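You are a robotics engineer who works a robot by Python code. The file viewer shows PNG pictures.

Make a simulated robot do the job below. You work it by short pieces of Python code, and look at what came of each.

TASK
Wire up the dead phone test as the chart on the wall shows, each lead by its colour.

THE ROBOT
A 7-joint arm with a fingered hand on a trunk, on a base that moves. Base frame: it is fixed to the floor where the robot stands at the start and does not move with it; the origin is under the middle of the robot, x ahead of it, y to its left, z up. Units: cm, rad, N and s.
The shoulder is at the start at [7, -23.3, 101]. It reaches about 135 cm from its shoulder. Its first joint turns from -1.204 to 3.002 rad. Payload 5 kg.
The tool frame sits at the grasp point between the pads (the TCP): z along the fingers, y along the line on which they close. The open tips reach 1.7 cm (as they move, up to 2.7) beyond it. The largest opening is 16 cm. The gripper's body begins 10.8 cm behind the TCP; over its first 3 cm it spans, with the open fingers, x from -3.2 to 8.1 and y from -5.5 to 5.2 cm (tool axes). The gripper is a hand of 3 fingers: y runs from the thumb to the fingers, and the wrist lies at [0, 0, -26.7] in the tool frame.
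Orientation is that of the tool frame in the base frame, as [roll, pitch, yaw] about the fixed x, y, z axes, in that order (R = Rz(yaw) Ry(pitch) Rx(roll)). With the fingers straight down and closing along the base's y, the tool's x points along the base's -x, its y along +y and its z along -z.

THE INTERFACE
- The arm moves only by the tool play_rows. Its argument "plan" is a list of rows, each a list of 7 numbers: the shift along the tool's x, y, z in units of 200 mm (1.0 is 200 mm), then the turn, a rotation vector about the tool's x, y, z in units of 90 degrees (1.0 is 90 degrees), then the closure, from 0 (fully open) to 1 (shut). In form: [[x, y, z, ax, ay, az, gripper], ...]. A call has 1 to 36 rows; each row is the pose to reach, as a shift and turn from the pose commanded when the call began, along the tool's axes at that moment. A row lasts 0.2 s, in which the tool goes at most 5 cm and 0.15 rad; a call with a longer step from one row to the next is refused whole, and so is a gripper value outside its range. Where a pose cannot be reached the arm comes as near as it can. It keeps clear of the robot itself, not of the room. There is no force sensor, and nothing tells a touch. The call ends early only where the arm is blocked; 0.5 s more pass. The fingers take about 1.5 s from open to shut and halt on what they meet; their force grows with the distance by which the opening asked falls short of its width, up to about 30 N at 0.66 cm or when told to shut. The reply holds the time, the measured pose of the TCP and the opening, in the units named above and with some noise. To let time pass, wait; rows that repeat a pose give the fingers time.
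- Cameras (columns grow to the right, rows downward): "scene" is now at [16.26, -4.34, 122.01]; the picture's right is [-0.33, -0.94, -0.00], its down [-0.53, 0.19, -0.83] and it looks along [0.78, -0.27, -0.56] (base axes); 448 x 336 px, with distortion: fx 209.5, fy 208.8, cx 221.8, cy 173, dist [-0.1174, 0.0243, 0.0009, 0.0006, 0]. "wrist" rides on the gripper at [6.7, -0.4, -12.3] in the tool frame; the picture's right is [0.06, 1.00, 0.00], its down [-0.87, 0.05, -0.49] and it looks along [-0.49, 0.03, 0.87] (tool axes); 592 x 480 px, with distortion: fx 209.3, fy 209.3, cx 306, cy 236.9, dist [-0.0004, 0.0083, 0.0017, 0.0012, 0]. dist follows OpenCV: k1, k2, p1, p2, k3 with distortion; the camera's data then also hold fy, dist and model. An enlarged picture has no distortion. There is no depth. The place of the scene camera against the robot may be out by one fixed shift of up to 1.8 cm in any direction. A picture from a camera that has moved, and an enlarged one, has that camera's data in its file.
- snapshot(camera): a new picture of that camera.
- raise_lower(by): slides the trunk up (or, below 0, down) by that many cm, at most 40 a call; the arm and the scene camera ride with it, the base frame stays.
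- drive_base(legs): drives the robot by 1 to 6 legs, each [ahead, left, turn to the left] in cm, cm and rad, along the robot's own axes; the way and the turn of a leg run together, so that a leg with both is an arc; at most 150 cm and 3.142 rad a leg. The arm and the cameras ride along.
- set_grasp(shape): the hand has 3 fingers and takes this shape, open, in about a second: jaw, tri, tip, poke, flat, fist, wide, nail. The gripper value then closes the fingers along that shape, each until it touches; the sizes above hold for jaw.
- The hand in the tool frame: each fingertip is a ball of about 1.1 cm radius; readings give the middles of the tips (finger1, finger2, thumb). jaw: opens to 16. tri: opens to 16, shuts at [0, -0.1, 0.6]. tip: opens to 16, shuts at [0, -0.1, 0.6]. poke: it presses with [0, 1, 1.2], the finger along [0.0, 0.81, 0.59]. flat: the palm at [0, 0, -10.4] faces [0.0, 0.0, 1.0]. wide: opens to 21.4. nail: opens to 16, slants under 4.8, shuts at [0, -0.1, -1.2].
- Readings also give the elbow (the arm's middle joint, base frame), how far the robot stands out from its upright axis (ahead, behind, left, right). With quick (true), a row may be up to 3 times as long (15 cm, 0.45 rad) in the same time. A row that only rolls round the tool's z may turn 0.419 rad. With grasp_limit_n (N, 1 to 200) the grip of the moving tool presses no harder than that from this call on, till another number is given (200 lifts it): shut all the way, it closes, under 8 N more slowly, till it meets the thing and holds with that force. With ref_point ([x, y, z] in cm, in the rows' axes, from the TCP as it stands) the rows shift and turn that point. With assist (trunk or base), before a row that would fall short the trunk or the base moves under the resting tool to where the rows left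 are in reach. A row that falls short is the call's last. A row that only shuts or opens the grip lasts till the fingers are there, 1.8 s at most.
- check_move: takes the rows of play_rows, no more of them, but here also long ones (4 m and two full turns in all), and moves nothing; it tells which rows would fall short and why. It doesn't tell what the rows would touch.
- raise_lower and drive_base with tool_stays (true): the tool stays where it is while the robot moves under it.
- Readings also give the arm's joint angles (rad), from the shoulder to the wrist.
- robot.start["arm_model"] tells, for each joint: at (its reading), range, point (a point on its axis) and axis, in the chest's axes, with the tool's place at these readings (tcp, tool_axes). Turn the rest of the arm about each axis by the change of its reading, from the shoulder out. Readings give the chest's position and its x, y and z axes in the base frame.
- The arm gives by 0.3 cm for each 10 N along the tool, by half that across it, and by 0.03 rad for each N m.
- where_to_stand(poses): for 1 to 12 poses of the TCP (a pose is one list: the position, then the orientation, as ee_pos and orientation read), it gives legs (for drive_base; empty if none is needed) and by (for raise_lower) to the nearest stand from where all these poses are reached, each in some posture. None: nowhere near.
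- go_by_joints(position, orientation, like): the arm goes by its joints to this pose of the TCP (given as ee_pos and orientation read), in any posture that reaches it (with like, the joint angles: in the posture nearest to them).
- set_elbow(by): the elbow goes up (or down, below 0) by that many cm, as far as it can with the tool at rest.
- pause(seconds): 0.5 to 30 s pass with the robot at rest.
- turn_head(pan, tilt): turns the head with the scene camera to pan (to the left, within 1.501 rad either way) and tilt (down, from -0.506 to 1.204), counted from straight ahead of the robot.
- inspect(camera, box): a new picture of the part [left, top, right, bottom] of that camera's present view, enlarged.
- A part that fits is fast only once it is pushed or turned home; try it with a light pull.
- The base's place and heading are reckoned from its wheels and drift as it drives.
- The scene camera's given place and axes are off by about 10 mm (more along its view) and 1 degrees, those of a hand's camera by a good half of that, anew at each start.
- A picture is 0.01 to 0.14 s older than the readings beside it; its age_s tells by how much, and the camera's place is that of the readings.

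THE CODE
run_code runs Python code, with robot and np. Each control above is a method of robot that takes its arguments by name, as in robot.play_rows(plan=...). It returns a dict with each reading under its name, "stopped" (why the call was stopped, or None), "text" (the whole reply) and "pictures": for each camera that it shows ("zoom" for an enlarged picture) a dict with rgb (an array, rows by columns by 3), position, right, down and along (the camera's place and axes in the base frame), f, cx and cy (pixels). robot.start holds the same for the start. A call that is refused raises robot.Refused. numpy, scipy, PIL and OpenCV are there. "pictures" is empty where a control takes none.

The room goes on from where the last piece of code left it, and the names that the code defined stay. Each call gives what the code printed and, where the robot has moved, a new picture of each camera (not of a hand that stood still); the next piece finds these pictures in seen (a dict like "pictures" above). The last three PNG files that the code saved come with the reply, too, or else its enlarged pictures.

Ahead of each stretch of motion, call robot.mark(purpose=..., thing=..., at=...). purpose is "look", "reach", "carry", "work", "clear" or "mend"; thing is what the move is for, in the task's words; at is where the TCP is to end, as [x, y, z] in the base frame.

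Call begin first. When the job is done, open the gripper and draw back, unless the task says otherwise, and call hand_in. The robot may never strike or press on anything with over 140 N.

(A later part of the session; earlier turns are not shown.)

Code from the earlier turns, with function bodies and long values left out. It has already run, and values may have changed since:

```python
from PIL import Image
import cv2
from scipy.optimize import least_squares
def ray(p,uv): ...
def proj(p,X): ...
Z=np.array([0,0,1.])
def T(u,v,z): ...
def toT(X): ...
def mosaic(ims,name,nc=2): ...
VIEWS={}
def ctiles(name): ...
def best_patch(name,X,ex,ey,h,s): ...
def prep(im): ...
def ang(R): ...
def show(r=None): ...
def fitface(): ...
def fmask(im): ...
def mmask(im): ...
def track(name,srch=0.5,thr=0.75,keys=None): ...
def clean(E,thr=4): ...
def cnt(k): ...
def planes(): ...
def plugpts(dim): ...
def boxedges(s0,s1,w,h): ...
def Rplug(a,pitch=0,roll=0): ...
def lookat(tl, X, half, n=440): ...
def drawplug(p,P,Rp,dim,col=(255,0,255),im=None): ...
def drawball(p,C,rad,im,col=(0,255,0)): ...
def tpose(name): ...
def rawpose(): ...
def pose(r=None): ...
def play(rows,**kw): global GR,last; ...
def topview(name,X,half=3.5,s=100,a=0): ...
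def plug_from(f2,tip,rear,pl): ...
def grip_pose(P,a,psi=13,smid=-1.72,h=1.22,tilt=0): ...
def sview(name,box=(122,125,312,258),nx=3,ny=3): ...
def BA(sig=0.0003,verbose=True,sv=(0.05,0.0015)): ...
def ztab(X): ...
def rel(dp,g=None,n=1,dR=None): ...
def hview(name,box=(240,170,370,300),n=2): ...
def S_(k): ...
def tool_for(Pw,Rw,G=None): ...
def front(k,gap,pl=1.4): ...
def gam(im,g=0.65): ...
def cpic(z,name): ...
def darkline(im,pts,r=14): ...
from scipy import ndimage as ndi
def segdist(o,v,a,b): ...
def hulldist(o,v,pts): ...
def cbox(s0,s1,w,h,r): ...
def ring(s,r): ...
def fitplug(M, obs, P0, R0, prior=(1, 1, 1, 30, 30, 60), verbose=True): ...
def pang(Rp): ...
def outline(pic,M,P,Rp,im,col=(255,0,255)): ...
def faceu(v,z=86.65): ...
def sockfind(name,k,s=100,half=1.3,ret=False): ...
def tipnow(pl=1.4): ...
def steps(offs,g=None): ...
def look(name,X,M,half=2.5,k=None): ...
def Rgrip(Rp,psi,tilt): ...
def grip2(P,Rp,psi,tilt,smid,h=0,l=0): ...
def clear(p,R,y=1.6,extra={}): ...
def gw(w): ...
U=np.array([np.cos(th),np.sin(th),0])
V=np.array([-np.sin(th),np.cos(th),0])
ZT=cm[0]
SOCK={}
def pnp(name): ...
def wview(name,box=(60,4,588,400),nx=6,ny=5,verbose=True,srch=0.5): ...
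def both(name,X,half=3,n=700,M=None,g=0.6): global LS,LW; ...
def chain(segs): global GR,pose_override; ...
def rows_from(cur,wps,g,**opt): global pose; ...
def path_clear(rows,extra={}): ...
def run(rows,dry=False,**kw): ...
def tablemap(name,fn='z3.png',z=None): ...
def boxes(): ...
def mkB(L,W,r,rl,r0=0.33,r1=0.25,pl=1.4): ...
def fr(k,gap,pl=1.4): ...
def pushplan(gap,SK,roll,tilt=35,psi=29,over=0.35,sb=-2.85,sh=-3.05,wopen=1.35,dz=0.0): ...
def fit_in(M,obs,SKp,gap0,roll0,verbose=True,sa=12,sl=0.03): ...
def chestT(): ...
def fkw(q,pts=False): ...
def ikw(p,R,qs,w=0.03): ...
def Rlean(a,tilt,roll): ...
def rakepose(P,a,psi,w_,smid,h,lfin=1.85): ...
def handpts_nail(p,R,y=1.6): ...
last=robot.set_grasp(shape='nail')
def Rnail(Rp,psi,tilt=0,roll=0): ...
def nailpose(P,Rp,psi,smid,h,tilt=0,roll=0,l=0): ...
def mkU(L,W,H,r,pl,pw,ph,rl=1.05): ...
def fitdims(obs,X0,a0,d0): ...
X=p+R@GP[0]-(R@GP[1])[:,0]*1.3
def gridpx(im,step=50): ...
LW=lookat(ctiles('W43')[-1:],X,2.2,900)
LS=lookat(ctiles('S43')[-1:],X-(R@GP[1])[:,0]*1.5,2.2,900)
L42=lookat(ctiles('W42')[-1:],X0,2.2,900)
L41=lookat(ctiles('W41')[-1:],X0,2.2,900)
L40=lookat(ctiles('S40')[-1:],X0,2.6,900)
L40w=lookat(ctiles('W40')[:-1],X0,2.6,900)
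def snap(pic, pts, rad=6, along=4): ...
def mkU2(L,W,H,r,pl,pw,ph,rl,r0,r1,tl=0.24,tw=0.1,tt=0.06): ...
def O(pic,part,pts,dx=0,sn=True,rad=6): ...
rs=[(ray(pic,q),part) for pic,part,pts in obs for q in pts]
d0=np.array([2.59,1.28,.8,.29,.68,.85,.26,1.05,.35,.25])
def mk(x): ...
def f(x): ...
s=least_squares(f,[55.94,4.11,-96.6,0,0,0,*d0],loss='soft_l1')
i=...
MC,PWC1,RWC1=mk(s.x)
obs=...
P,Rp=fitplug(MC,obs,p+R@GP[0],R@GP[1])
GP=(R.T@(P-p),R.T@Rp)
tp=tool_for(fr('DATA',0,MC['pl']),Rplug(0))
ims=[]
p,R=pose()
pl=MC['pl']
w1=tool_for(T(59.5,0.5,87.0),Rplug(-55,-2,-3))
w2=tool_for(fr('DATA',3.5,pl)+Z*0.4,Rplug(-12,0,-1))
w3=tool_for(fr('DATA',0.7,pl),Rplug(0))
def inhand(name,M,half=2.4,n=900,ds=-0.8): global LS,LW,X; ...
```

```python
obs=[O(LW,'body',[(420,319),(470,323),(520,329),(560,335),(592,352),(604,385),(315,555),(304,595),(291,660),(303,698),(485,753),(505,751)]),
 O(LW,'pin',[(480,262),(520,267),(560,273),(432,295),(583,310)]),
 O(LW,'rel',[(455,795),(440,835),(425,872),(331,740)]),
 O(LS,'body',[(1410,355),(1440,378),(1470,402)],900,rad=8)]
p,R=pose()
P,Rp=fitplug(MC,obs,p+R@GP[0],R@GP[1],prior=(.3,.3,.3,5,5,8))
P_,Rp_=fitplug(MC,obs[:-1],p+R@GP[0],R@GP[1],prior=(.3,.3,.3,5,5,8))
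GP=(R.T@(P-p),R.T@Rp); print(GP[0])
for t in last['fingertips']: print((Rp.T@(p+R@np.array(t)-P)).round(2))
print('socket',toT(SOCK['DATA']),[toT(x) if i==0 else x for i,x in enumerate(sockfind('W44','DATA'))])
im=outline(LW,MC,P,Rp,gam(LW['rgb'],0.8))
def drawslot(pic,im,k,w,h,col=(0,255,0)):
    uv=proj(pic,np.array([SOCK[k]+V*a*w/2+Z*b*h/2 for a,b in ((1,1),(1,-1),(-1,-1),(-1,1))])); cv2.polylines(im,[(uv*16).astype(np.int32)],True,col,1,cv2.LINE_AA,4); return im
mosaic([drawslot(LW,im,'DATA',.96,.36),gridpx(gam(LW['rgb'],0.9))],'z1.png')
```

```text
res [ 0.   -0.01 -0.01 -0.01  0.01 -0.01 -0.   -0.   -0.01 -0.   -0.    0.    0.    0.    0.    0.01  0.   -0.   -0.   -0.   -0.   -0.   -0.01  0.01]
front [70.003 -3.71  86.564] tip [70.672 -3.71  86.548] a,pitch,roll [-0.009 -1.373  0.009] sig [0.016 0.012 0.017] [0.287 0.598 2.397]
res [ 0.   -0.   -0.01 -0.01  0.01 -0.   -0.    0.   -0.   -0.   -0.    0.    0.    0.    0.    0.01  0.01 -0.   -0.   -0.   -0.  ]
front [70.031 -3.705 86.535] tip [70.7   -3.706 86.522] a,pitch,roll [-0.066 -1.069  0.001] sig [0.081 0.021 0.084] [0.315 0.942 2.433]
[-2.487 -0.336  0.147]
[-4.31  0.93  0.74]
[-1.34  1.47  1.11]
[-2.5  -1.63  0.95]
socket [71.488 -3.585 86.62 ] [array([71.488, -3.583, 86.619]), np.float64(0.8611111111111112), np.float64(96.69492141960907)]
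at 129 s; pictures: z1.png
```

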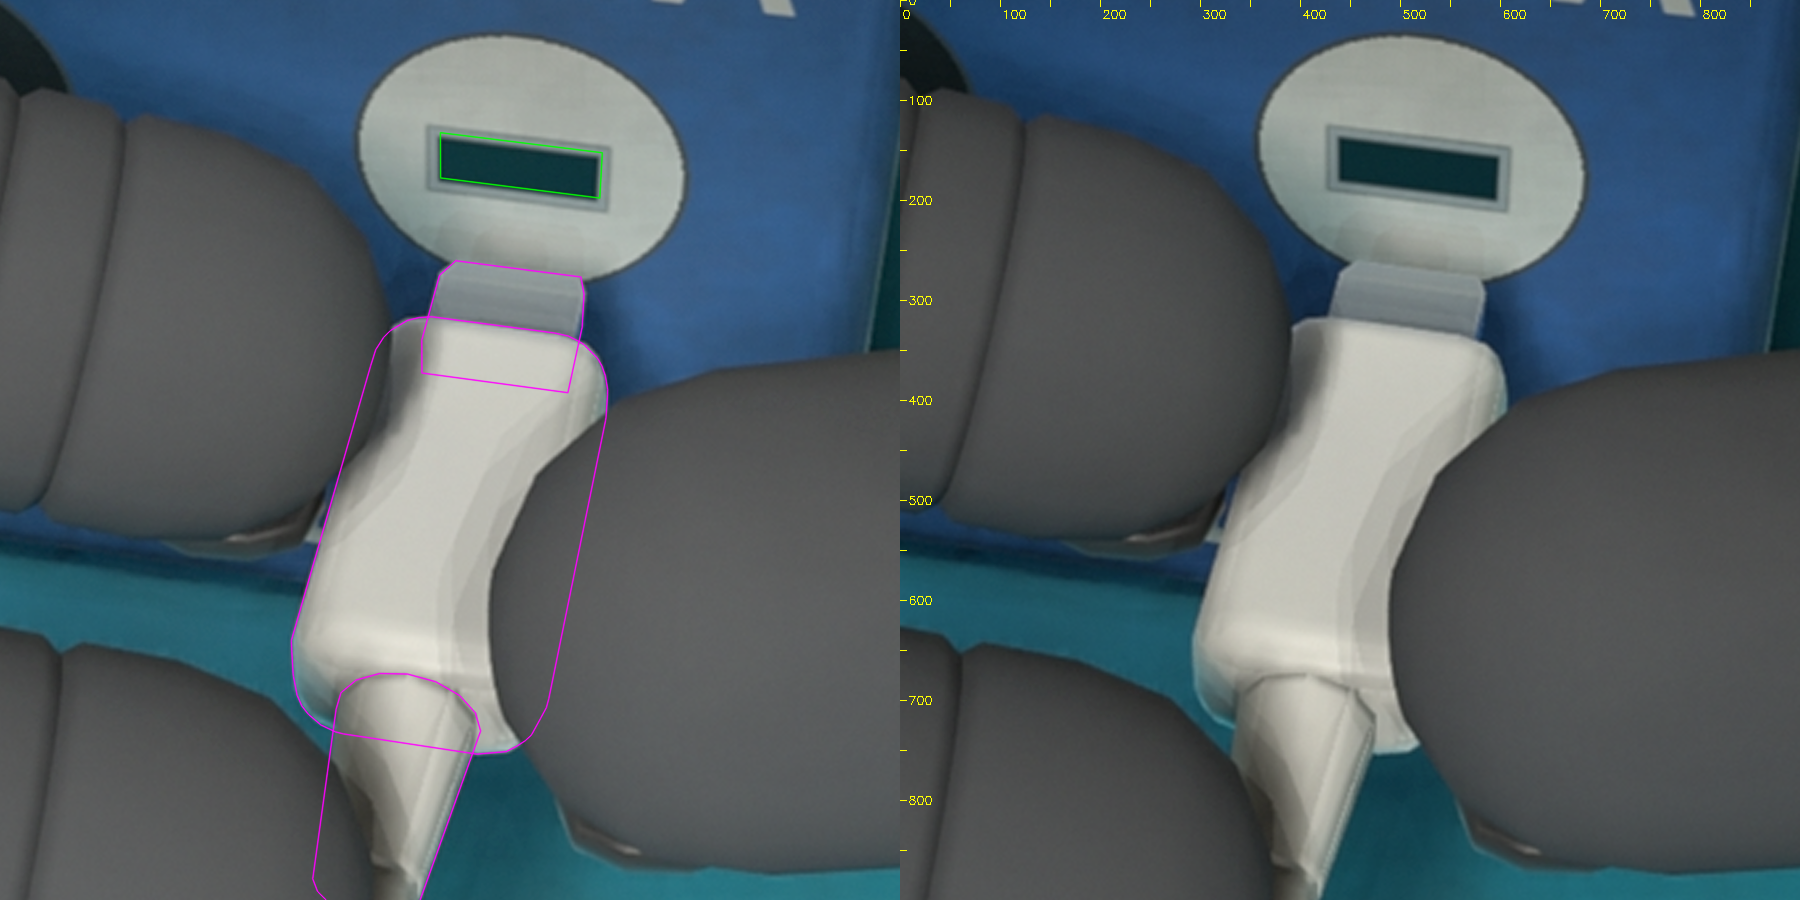

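```python
w=tool_for(fr('DATA',0.2,pl),Rplug(0))
robot.mark(purpose='carry',thing='white lead small plug',at=[float(x) for x in w[0]])
r=run(chain([([w],None,dict(vmax=0.35))]))
inhand('45',MC); print('tip',toT(tipnow(pl)),pang(pose()[1]@GP[1]))
```

```text
2 rows; every row is in reach {'cradle': 1.16, 'reader': 1.88, 'mat': 4.15}
t 129.8 TCP [68.128 -3.466 86.21 ] a,tilt,roll [6.96  9.805 1.558] w 0.35 stop None
  tips [[1.5, 1.14, -1.24], [-1.53, 1.32, -1.09], [-0.01, -1.62, -1.28]] q [-0.047, 2.22, -0.159, 1.934, -0.96, 0.424, 0.784] chest [1.66, 38.66, 101.7]
  by camera [68.218 -3.567 86.284] [6.932 9.795 1.606]
W45 (28, np.float64(0.22)) corr [ 0.044 -0.015 -0.078] [ 2.764  1.157 -1.689]
tip [71.286 -3.562 86.573] [ 0.005 -0.031 -0.117]
at 130 s; pictures: scene, wrist, z1.png
```

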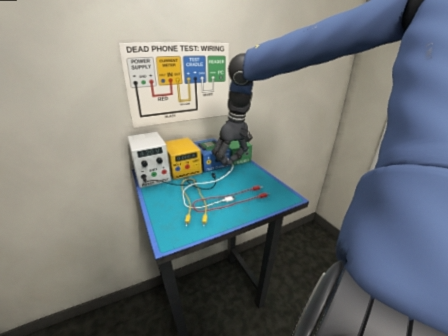

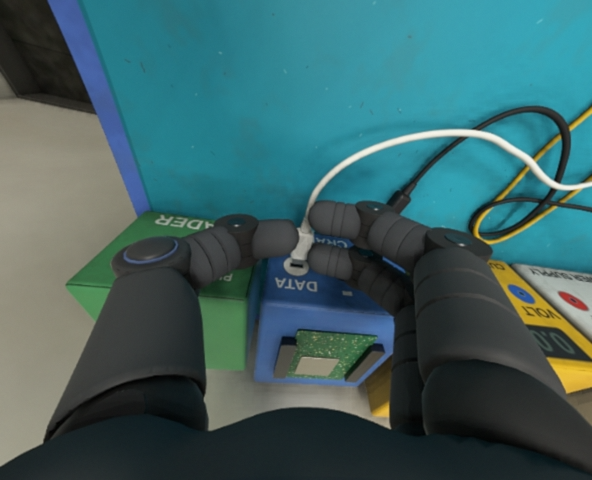

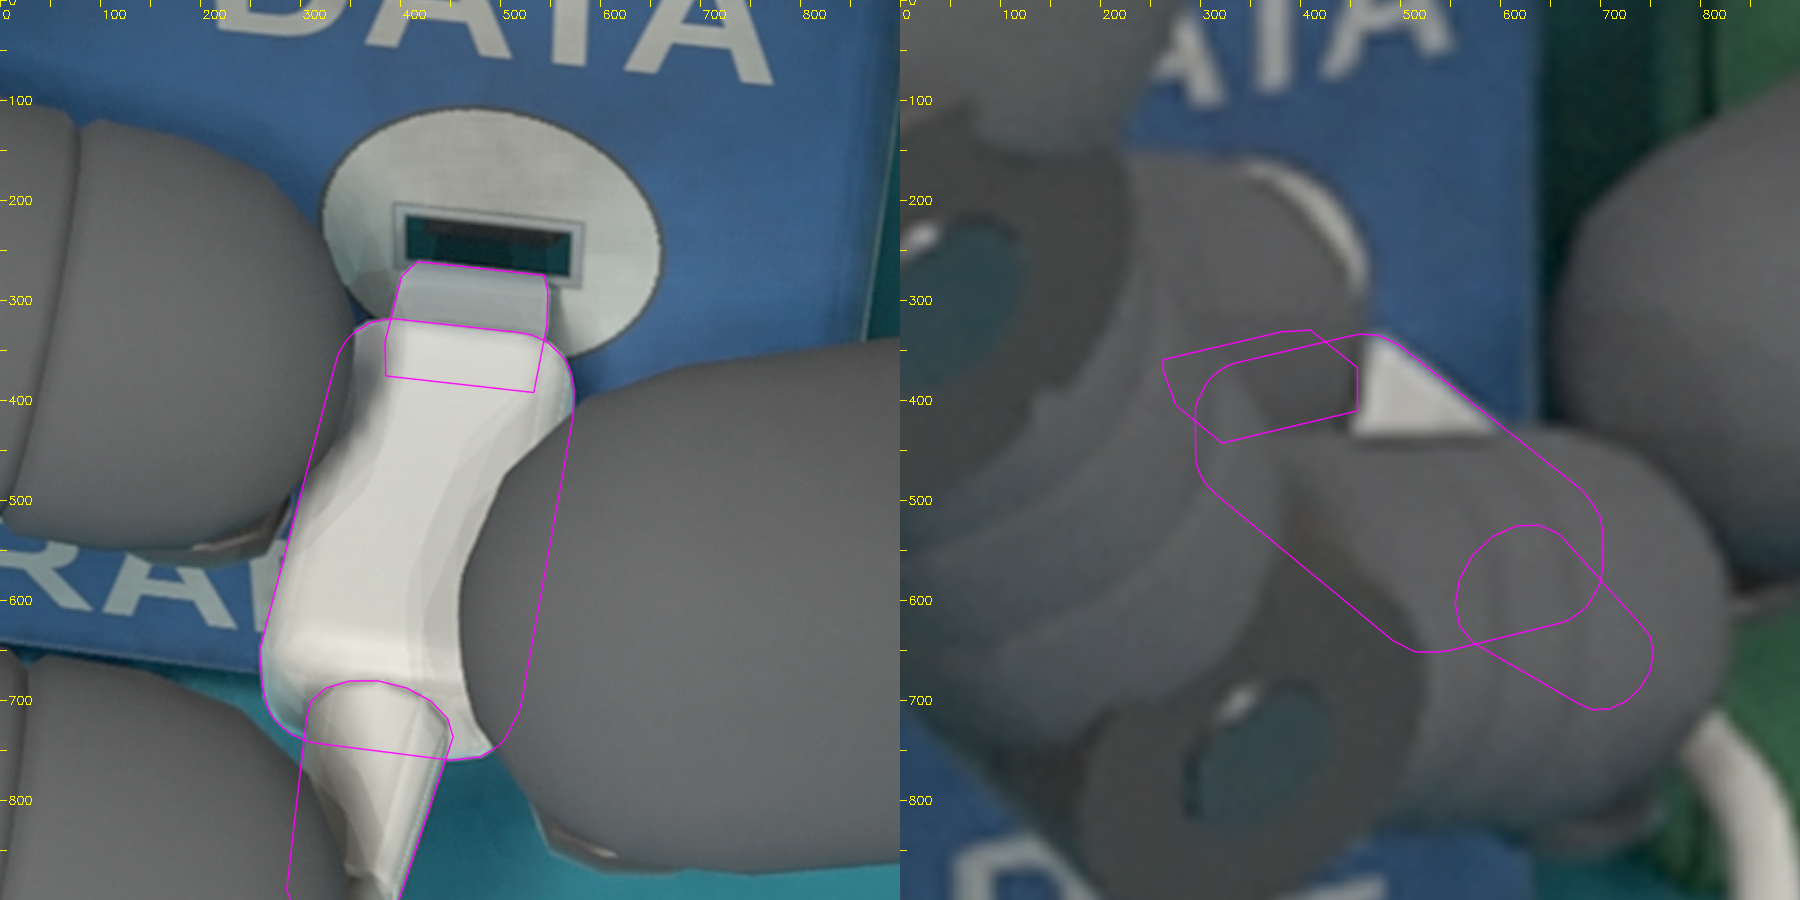

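```python
c=-V*0.02+Z*0.04
robot.mark(purpose='work',thing='white lead small plug',at=[float(x) for x in tool_for(SOCK['DATA'],Rplug(0))[0]])
r=play(steps([c+U*0.1,c+U*0.32,c+U*0.58]))
inhand('46',MC); print('tip',toT(tipnow(pl)),pang(pose()[1]@GP[1]))
```

```text
t 130.9 TCP [68.664 -3.543 86.39 ] a,tilt,roll [6.964 9.919 1.557] w 0.33 stop None
  tips [[1.5, 1.14, -1.24], [-1.45, 1.19, -1.14], [-0.06, -1.61, -1.22]] q [-0.061, 2.222, -0.15, 1.92, -0.96, 0.428, 0.78] chest [1.67, 38.67, 101.7]
  by camera [68.695 -3.555 86.255] [6.971 9.739 1.528]
W46 (29, np.float64(0.21)) corr [ 0.024  0.093 -0.098] [ 0.774  0.329 -0.486]
tip [71.859 -3.568 86.648] [-0.039  0.033 -0.174]
at 131 s; pictures: scene, wrist, z1.png
```

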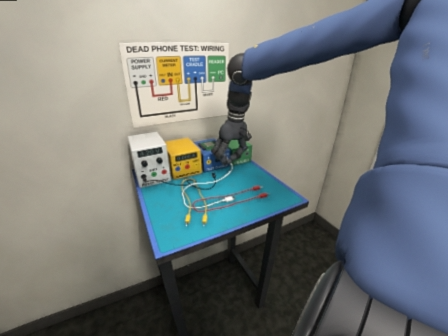

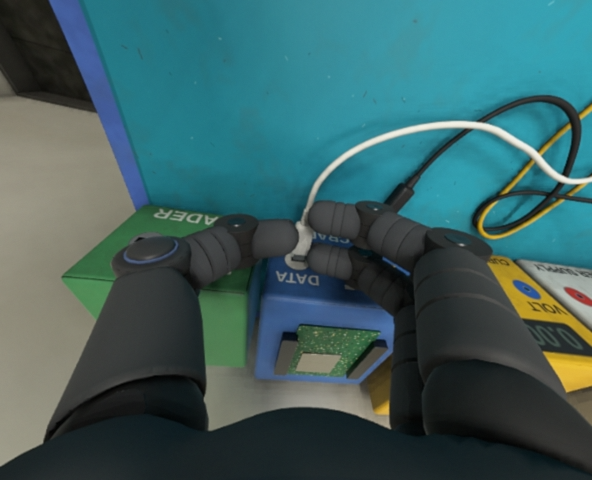

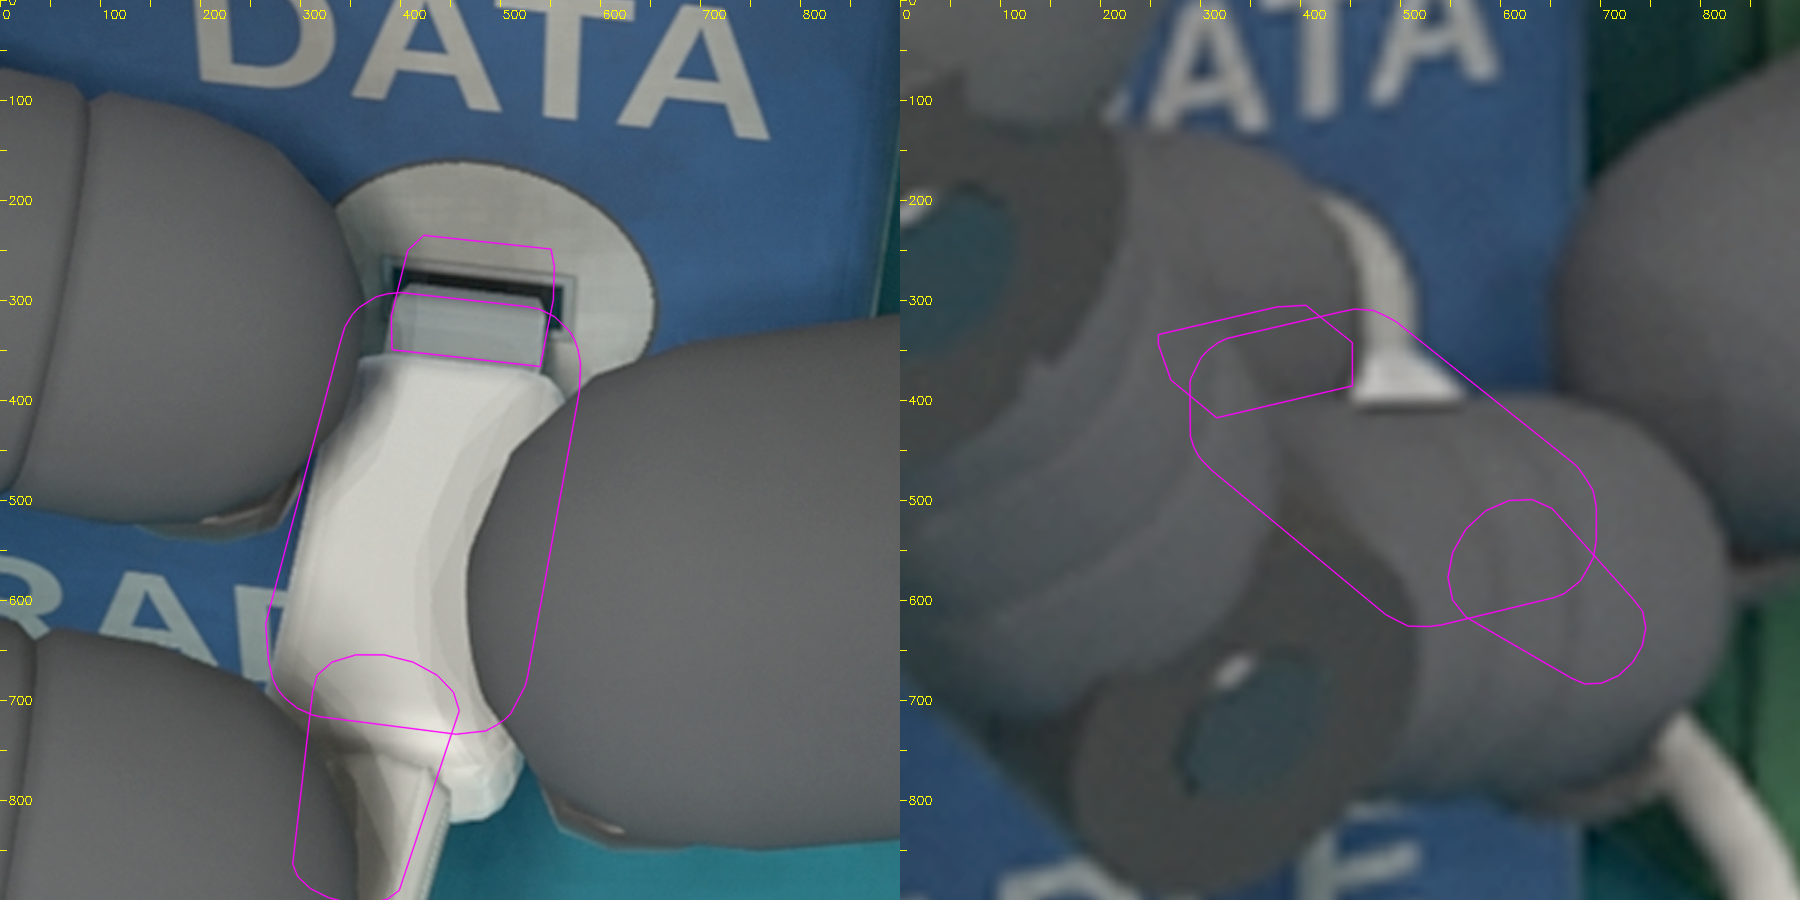

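```python
mosaic([gridpx(drawslot(LW,gam(LW['rgb'],0.8),'DATA',.96,.36)),gridpx(gam(LS['rgb'],0.7))],'z1.png')
Lz=lookat(ctiles('W46')[-1:],SOCK['DATA']-U*0.3,1.0,800); Image.fromarray(gridpx(gam(Lz['rgb'],0.7))).save('z2.png')
```

```text
at 131 s; pictures: z1.png, z2.png
```

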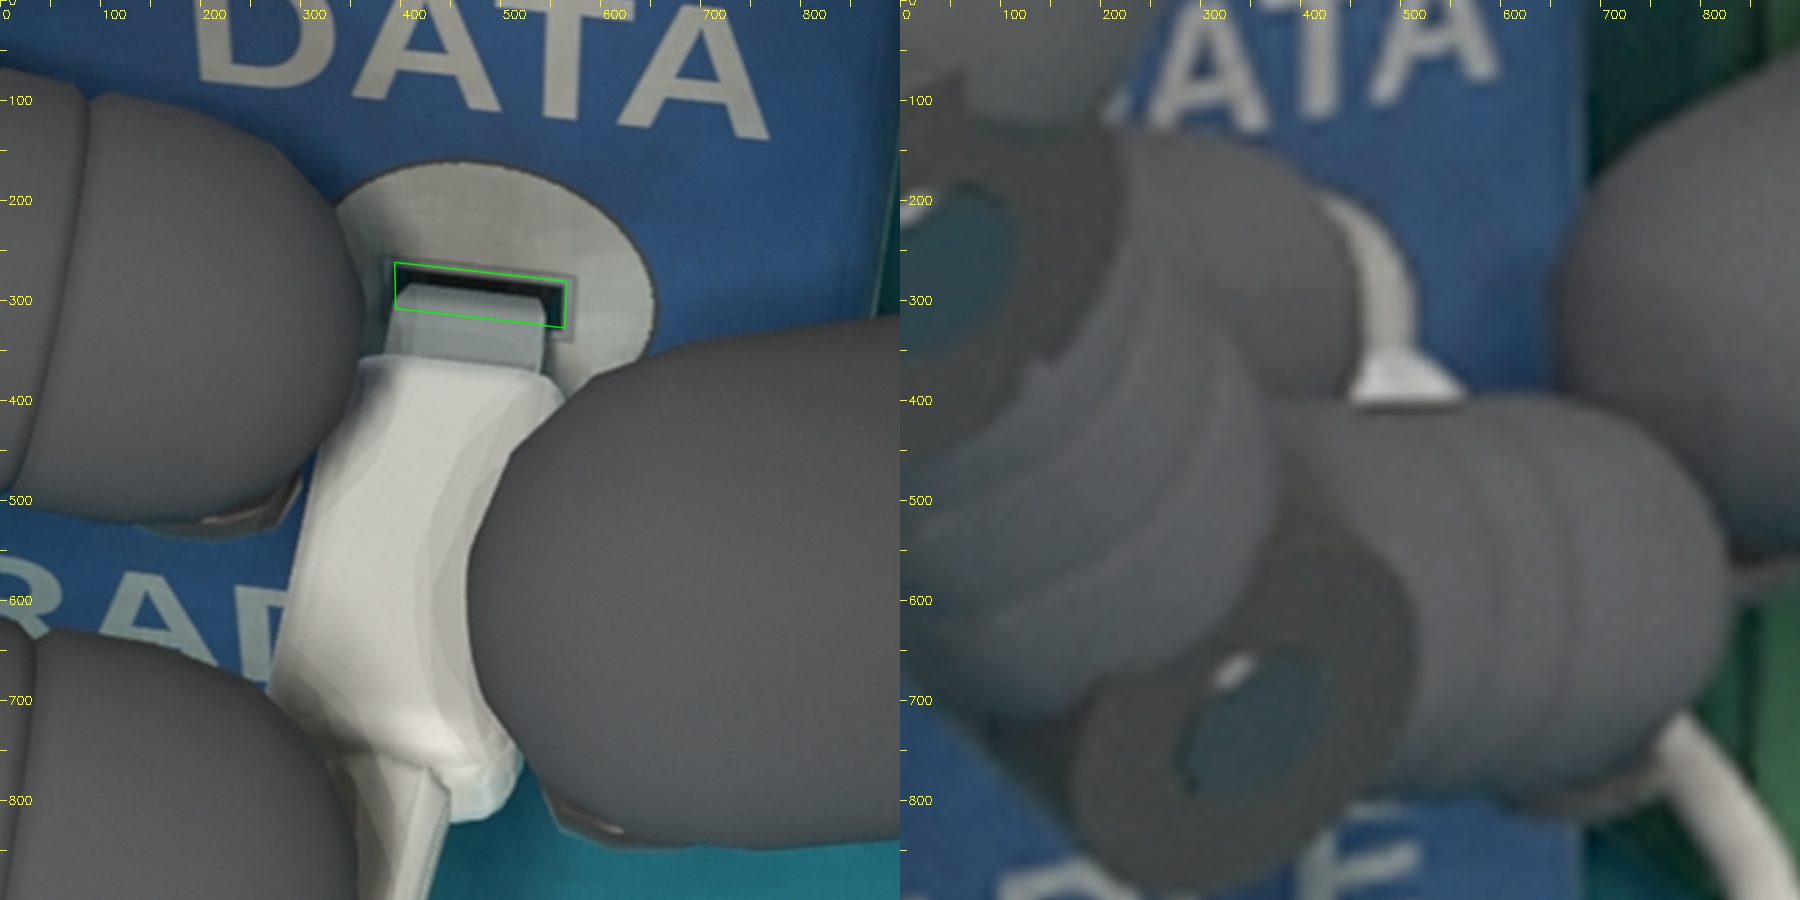

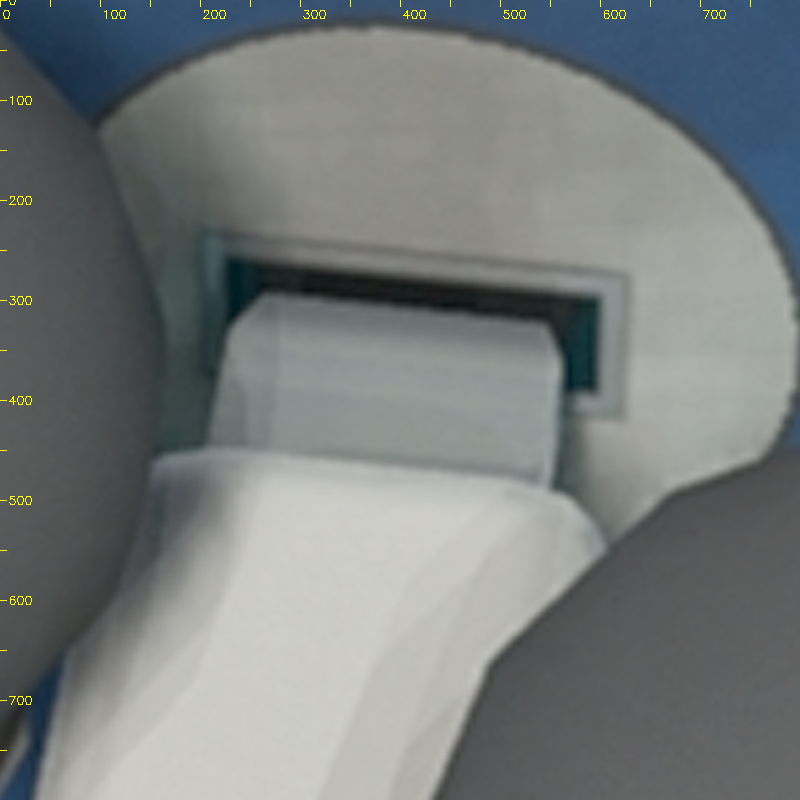

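```python
obs=[O(LW,'body',[(385,355),(440,361),(500,368),(540,376),(557,393),(308,480),(298,540),(287,600),(275,660),(465,821),(495,813),(520,778)]),
 O(LW,'pin',[(430,287),(470,292),(520,297),(389,330),(545,340)]),
 O(LW,'rel',[(446,830),(437,860),(428,890)]),
 O(LS,'body',[(1435,372),(1455,390)],900,rad=8)]
p,R=pose()
P,Rp=fitplug(MC,obs,p+R@GP[0],R@GP[1],prior=(.5,.5,.5,10,15,15))
P_,Rp_=fitplug(MC,obs[:-1],p+R@GP[0],R@GP[1],prior=(.5,.5,.5,10,15,15))
for t in last['fingertips']: print((Rp.T@(p+R@np.array(t)-P)).round(2))
mosaic([outline(LW,MC,P,Rp,gam(LW['rgb'],0.8)),outline(LS,MC,P,Rp,gam(LS['rgb'],0.7))],'z1.png')
```

```text
res [ 0.   -0.   -0.    0.01  0.   -0.   -0.01  0.    0.   -0.    0.   -0.01  0.   -0.   -0.    0.01  0.    0.    0.    0.    0.01 -0.  ]
front [70.796 -3.57  86.602] tip [71.464 -3.562 86.649] a,pitch,roll [0.77  4.039 1.091] sig [0.019 0.012 0.02 ] [0.354 0.813 2.777]
res [ 0.   -0.   -0.    0.01  0.   -0.   -0.    0.    0.   -0.    0.   -0.01  0.   -0.   -0.    0.01  0.    0.    0.    0.  ]
front [70.807 -3.568 86.591] tip [71.474 -3.559 86.639] a,pitch,roll [0.776 4.116 1.132] sig [0.081 0.019 0.083] [0.355 1.125 2.782]
[-3.84  1.01  1.03]
[-0.91  1.37  1.22]
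[-2.   -1.56  1.12]
at 131 s; pictures: z1.png
```

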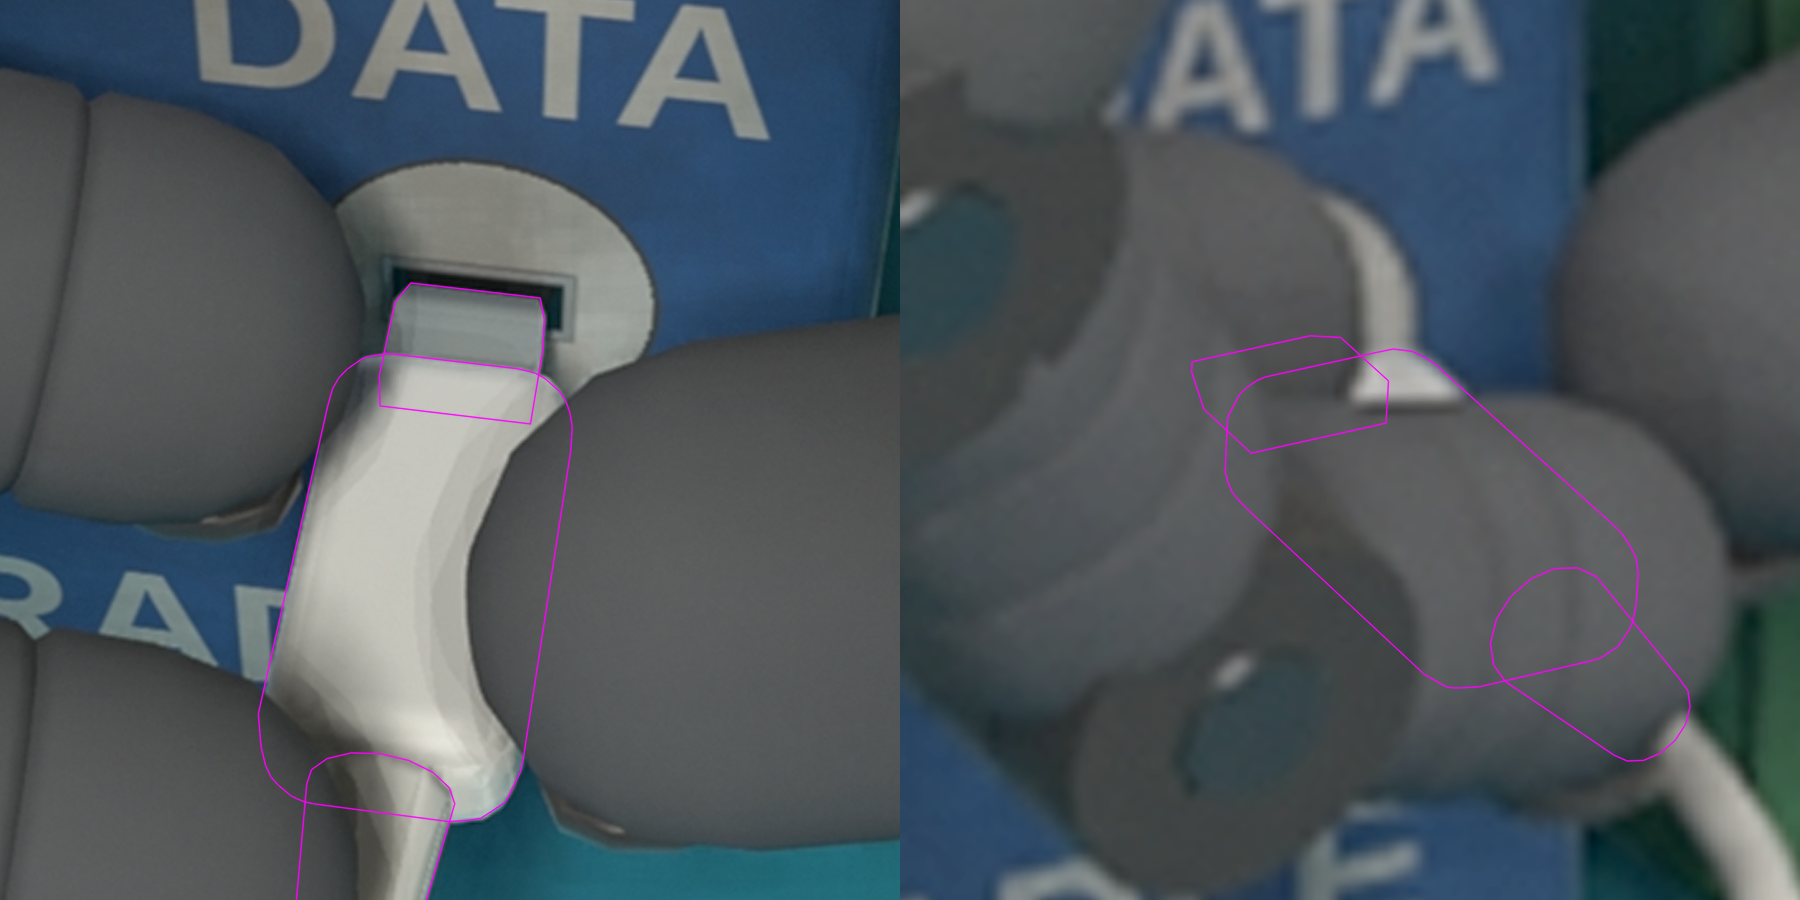

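```python
ims=[]
for n in VIEWS:
    if VIEWS[n]['cam']!='wrist': continue
    try: p_,R_=tpose(n)
    except Exception: continue
    t=toT(p_)
    if t[0]>64.5 and 84.5<t[2]<89:
        k=min(('C-','PS-','DATA'),key=lambda k:np.linalg.norm(SOCK[k]-p_))
        if np.linalg.norm(SOCK[k]-p_)>6.5 or k=='DATA': continue
        print(n,k,t,ang(R_),VIEWS[n].get('tips',np.zeros(1)).round(2).tolist())
        l=lookat(ctiles(n),SOCK[k]-U*0.9,1.8,360); ims.append(cv2.putText(gam(l['rgb'],0.55).copy(),n,(5,20),0,0.7,(255,255,0),2))
mosaic(ims[:20],'z1.png',5)
```

```text
W7 C- [65.18   0.831 87.687] [  5.911  -2.868 -22.497] [[1.48, 0.46, 0.56], [-1.49, 0.93, 0.51], [-0.05, -0.93, 0.18]]
W8 C- [65.847 -0.456 88.189] [ 3.284  0.232 28.994] [[1.57, 0.53, 0.6], [-1.46, 1.0, 0.61], [-0.06, -0.89, 0.27]]
W9 C- [67.178 -0.502 88.046] [ 2.943  2.042 28.893] [[1.57, 0.53, 0.6], [-1.46, 1.0, 0.61], [-0.06, -0.89, 0.27]]
W10 C- [68.129 -0.495 88.11 ] [ 2.95   1.973 28.955] [[1.5, 0.35, 0.52], [-1.48, 0.73, 0.48], [-0.06, -0.89, 0.27]]
W11 C- [68.784 -0.479 88.141] [ 2.984  1.873 29.004] [[1.47, 0.13, 0.42], [-1.45, 0.54, 0.49], [-0.06, -0.89, 0.27]]
W12 C- [68.324 -0.22  86.491] [24.192 39.834 32.556] [[1.52, 2.26, 0.68], [-1.48, 2.35, 0.64], [0.0, -2.52, 0.59]]
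W13 C- [68.779 -0.324 86.502] [24.201 39.747 32.395] [[1.54, 1.47, 0.54], [-1.49, 1.42, 0.7], [-0.07, -1.22, 0.39]]
W14 C- [67.697 -0.269 86.524] [31.748 42.102 26.164] [[1.46, -0.04, 0.39], [-1.57, 0.98, 0.62], [-0.03, -0.83, 0.26]]
W15 C- [67.743 -0.301 86.495] [31.758 42.05  26.202] [[1.46, -0.04, 0.39], [-1.57, 0.98, 0.62], [-0.05, -0.73, 0.07]]
W17 C- [68.866 -0.112 86.592] [16.159 42.566 29.047] [[1.47, 2.22, 0.68], [-1.43, 2.12, 0.61], [0.09, -2.32, 0.54]]
W18 C- [69.036 -0.055 86.691] [16.166 42.582 29.048] [[1.51, 1.5, 0.59], [-1.51, 1.55, 0.61], [0.04, -1.72, 0.47]]
W19 C- [66.629 -0.044 86.605] [16.153 42.583 29.035] [[1.52, 0.89, 0.51], [-1.51, 1.39, 0.73], [0.01, -1.35, 0.41]]
W21 PS- [65.959 28.485 86.786] [19.971 42.603 18.5  ] [[1.49, 1.18, 0.62], [-1.51, 1.39, 0.73], [0.06, -1.36, 0.54]]
W22 PS- [67.304 28.55  86.556] [18.188 44.152 18.32 ] [[1.49, 1.18, 0.62], [-1.51, 1.39, 0.73], [0.06, -1.36, 0.54]]
W23 PS- [69.131 28.663 86.621] [18.171 44.085 18.308] [[1.49, 1.18, 0.62], [-1.51, 1.39, 0.73], [0.06, -1.36, 0.54]]
W24 PS- [66.74  28.708 86.568] [24.74  43.628 10.822] [[1.5, 0.81, 0.68], [-1.47, 0.68, 0.74], [0.01, -1.78, 0.65]]
W25 PS- [67.496 28.814 87.423] [20.425 34.392 14.567] [[1.52, 0.94, 0.68], [-1.48, 0.56, 0.6], [-0.02, -1.38, 0.4]]
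W26 PS- [68.316 28.67  87.477] [20.468 34.287 14.582] [[1.52, 0.94, 0.68], [-1.53, 0.64, 0.54], [-0.07, -1.35, 0.42]]
W27 PS- [68.385 28.578 87.547] [20.586 34.267 14.608] [[1.52, 0.94, 0.68], [-1.53, 0.64, 0.54], [-0.07, -1.35, 0.42]]
at 131 s; pictures: z1.png
```

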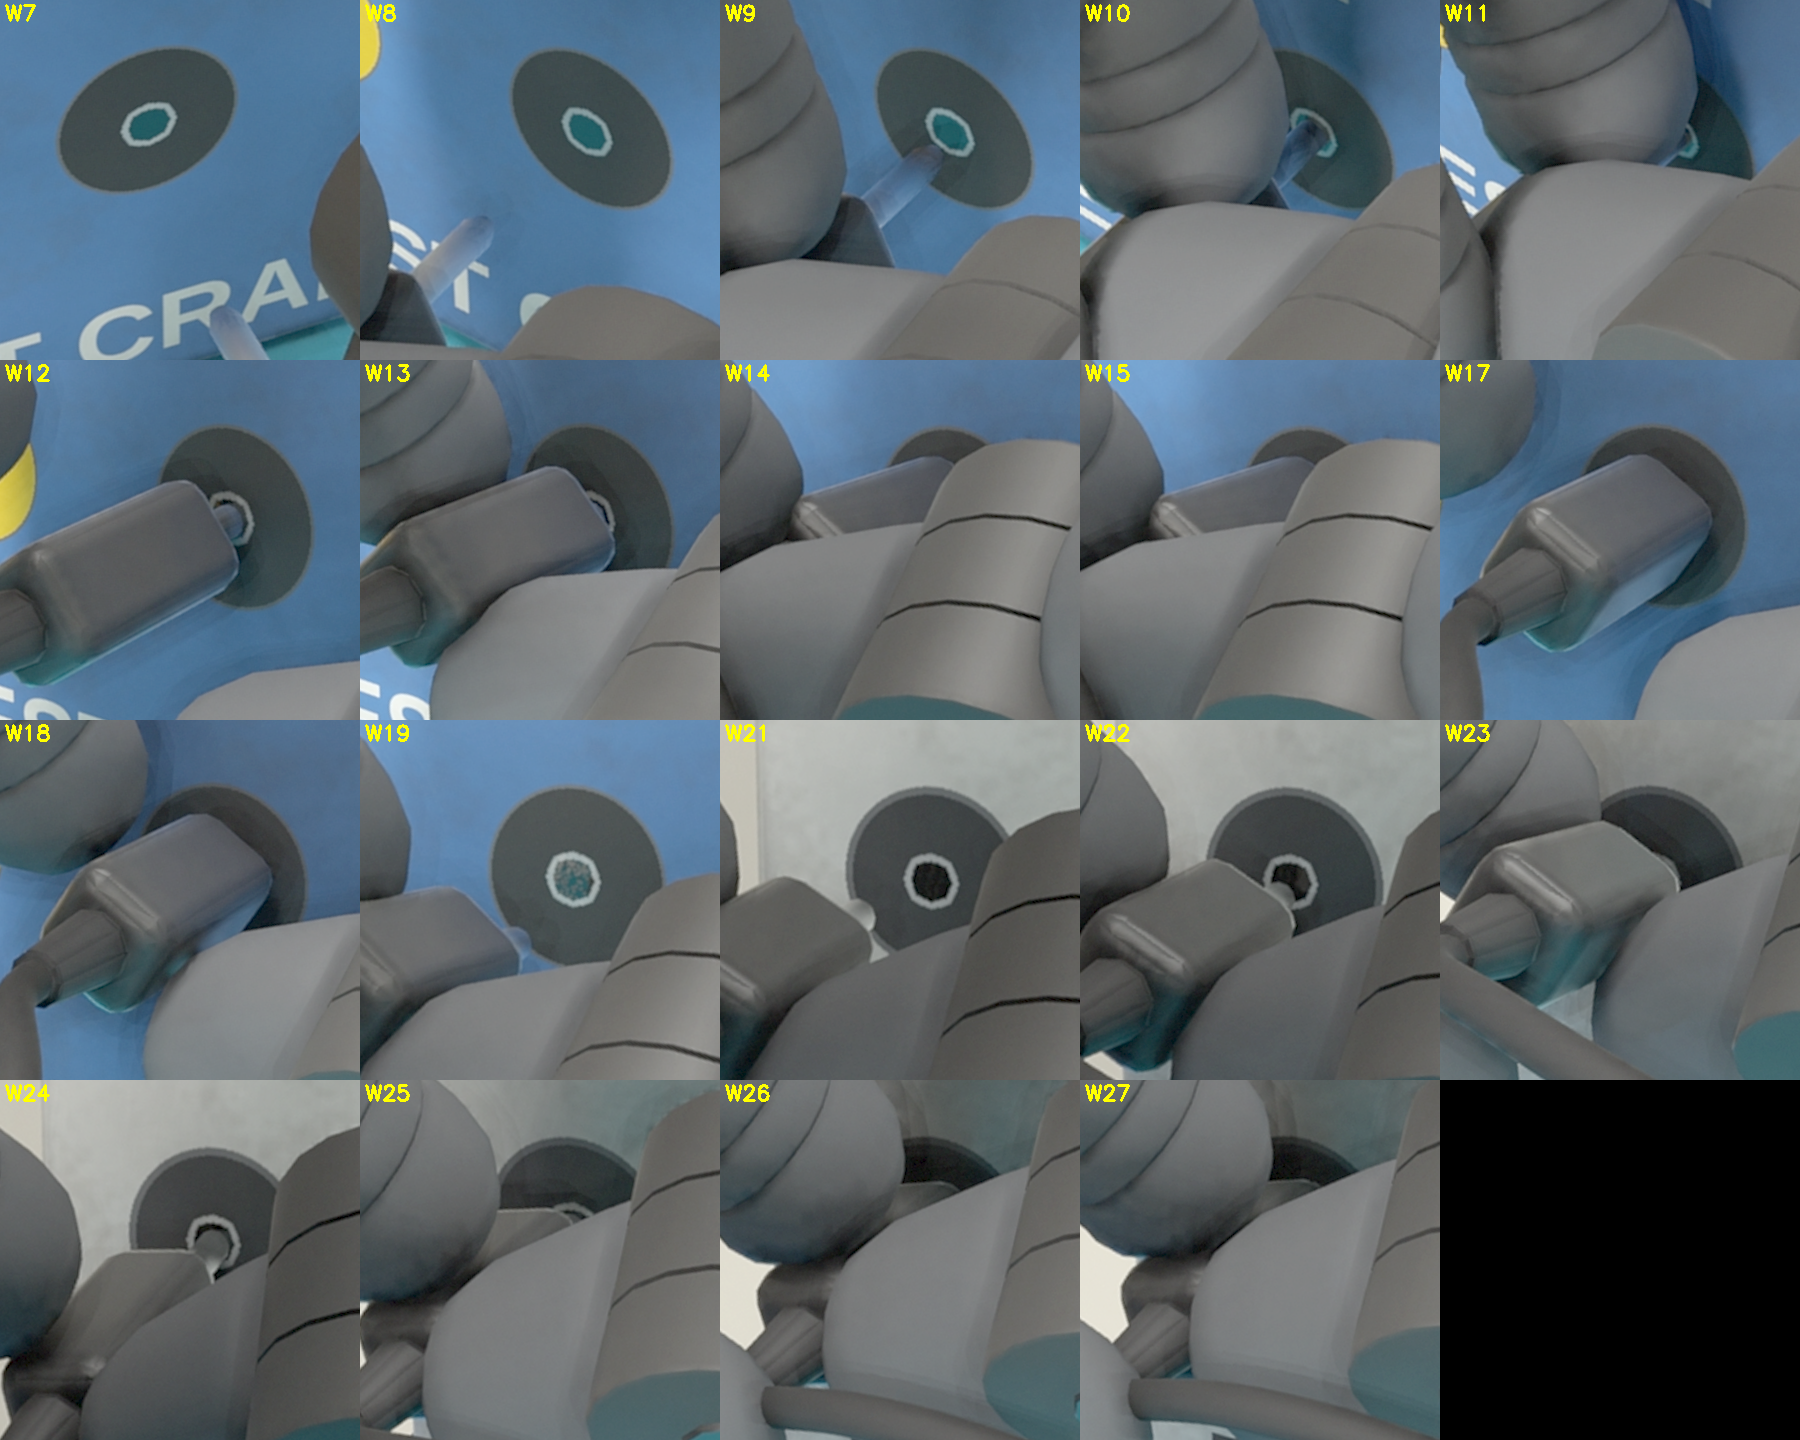

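```python
GP=(R.T@(P-p),R.T@Rp)
Pd=T(66.3,-3.3,ZT+0.43); wd=tool_for(Pd,Rplug(-8,-1.5,-2.5)); wb=tool_for(T(68.2,-3.5,85.8),Rplug(-3,1,-1))
print(ang(wd[1]))
robot.mark(purpose='mend',thing='white lead small plug',at=[float(x) for x in wd[0]])
r=run(chain([([wb,(wd[0]+Z*0.5,wd[1]),wd],None,dict(vmax=1.2)),(None,gw(1.7),{})]))
inhand('47',MC,ds=-1.3)
```

```text
[-1.849  3.802 -1.454]
9 rows; every row is in reach {'cradle': 0.98, 'reader': 1.76, 'mat': 0.41}
t 133.8 TCP [64.229 -2.921 82.43 ] a,tilt,roll [-1.466  3.84  -1.177] w 1.75 stop None
  tips [[1.48, 2.06, -1.17], [-1.53, 1.85, -1.18], [0.03, -2.03, -1.32]] q [-0.119, 2.231, -0.136, 1.99, -1.011, 0.41, 0.967] chest [1.78, 38.66, 102.05]
  by camera [64.284 -2.977 82.55 ] [-1.587  3.759 -1.07 ]
W47 (27, np.float64(0.15)) corr [ 0.054 -0.025  0.018] [ 1.661 -0.435 -0.534]
at 134 s; pictures: scene, wrist, z1.png
```

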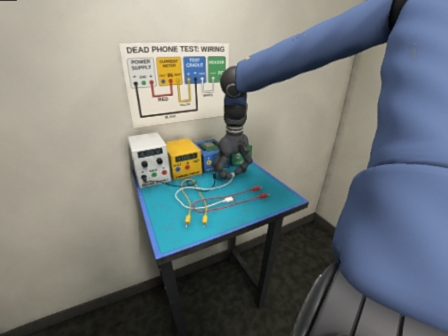

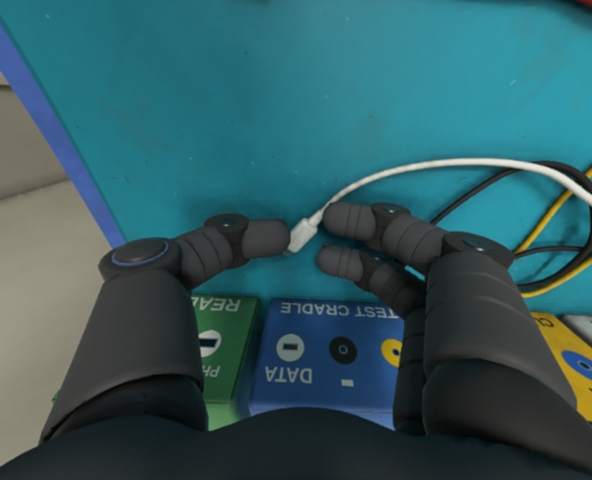

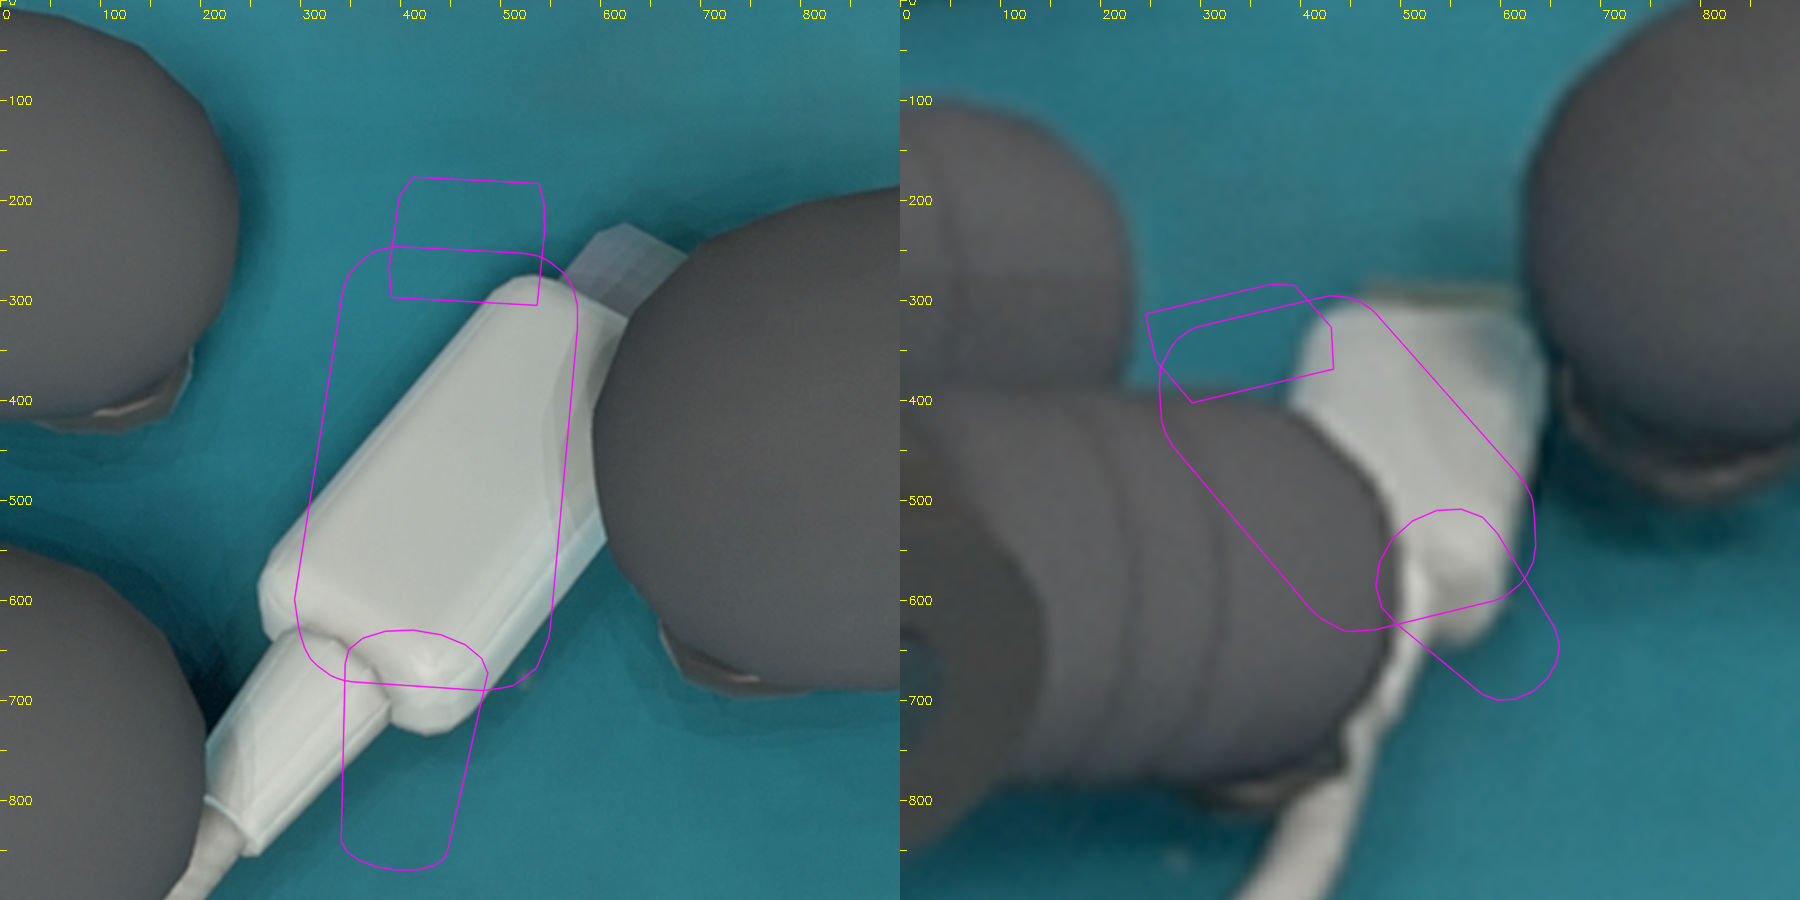

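```python
obs=[O(LW,'body',[(450,342),(390,410),(330,480),(280,540),(259,590),(410,732),(445,732),(510,660),(560,597),(595,552),(515,277),(600,303)]),
 O(LW,'pin',[(580,255),(650,235),(675,248)]),
 O(LW,'rel',[(255,672),(225,715),(360,752),(320,792),(280,835)]),O(LW,'end',[(222,804)],sn=False),
 O(LS,'body',[(1300,365),(1545,420),(1525,520),(1508,595),(1470,637)],900,rad=8)]
p,R=pose()
P,Rp=fitplug(MC,obs,Pd-V*0.6,Rplug(-35),prior=(1,1,.1,20,3,3))
for t in last['fingertips']: print((Rp.T@(p+R@np.array(t)-P)).round(2))
mosaic([outline(LW,MC,P,Rp,gam(LW['rgb'],0.8)),outline(LS,MC,P,Rp,gam(LS['rgb'],0.7))],'z1.png')
tablemap('S47')
```

```text
res [ 0.   -0.    0.   -0.    0.   -0.    0.   -0.01 -0.01 -0.01  0.    0.    0.01 -0.   -0.    0.    0.   -0.    0.    0.    0.   -0.01  0.01  0.    0.01  0.01]
front [65.837 -4.09  82.588] tip [66.373 -4.492 82.591] a,pitch,roll [-36.856   0.302   0.607] sig [0.021 0.015 0.031] [0.349 0.598 2.512]
[-4.43  0.79  0.97]
[-1.86  2.36  1.14]
[-0.89 -1.71  1.3 ]
at 134 s; pictures: z1.png, z3.png
```

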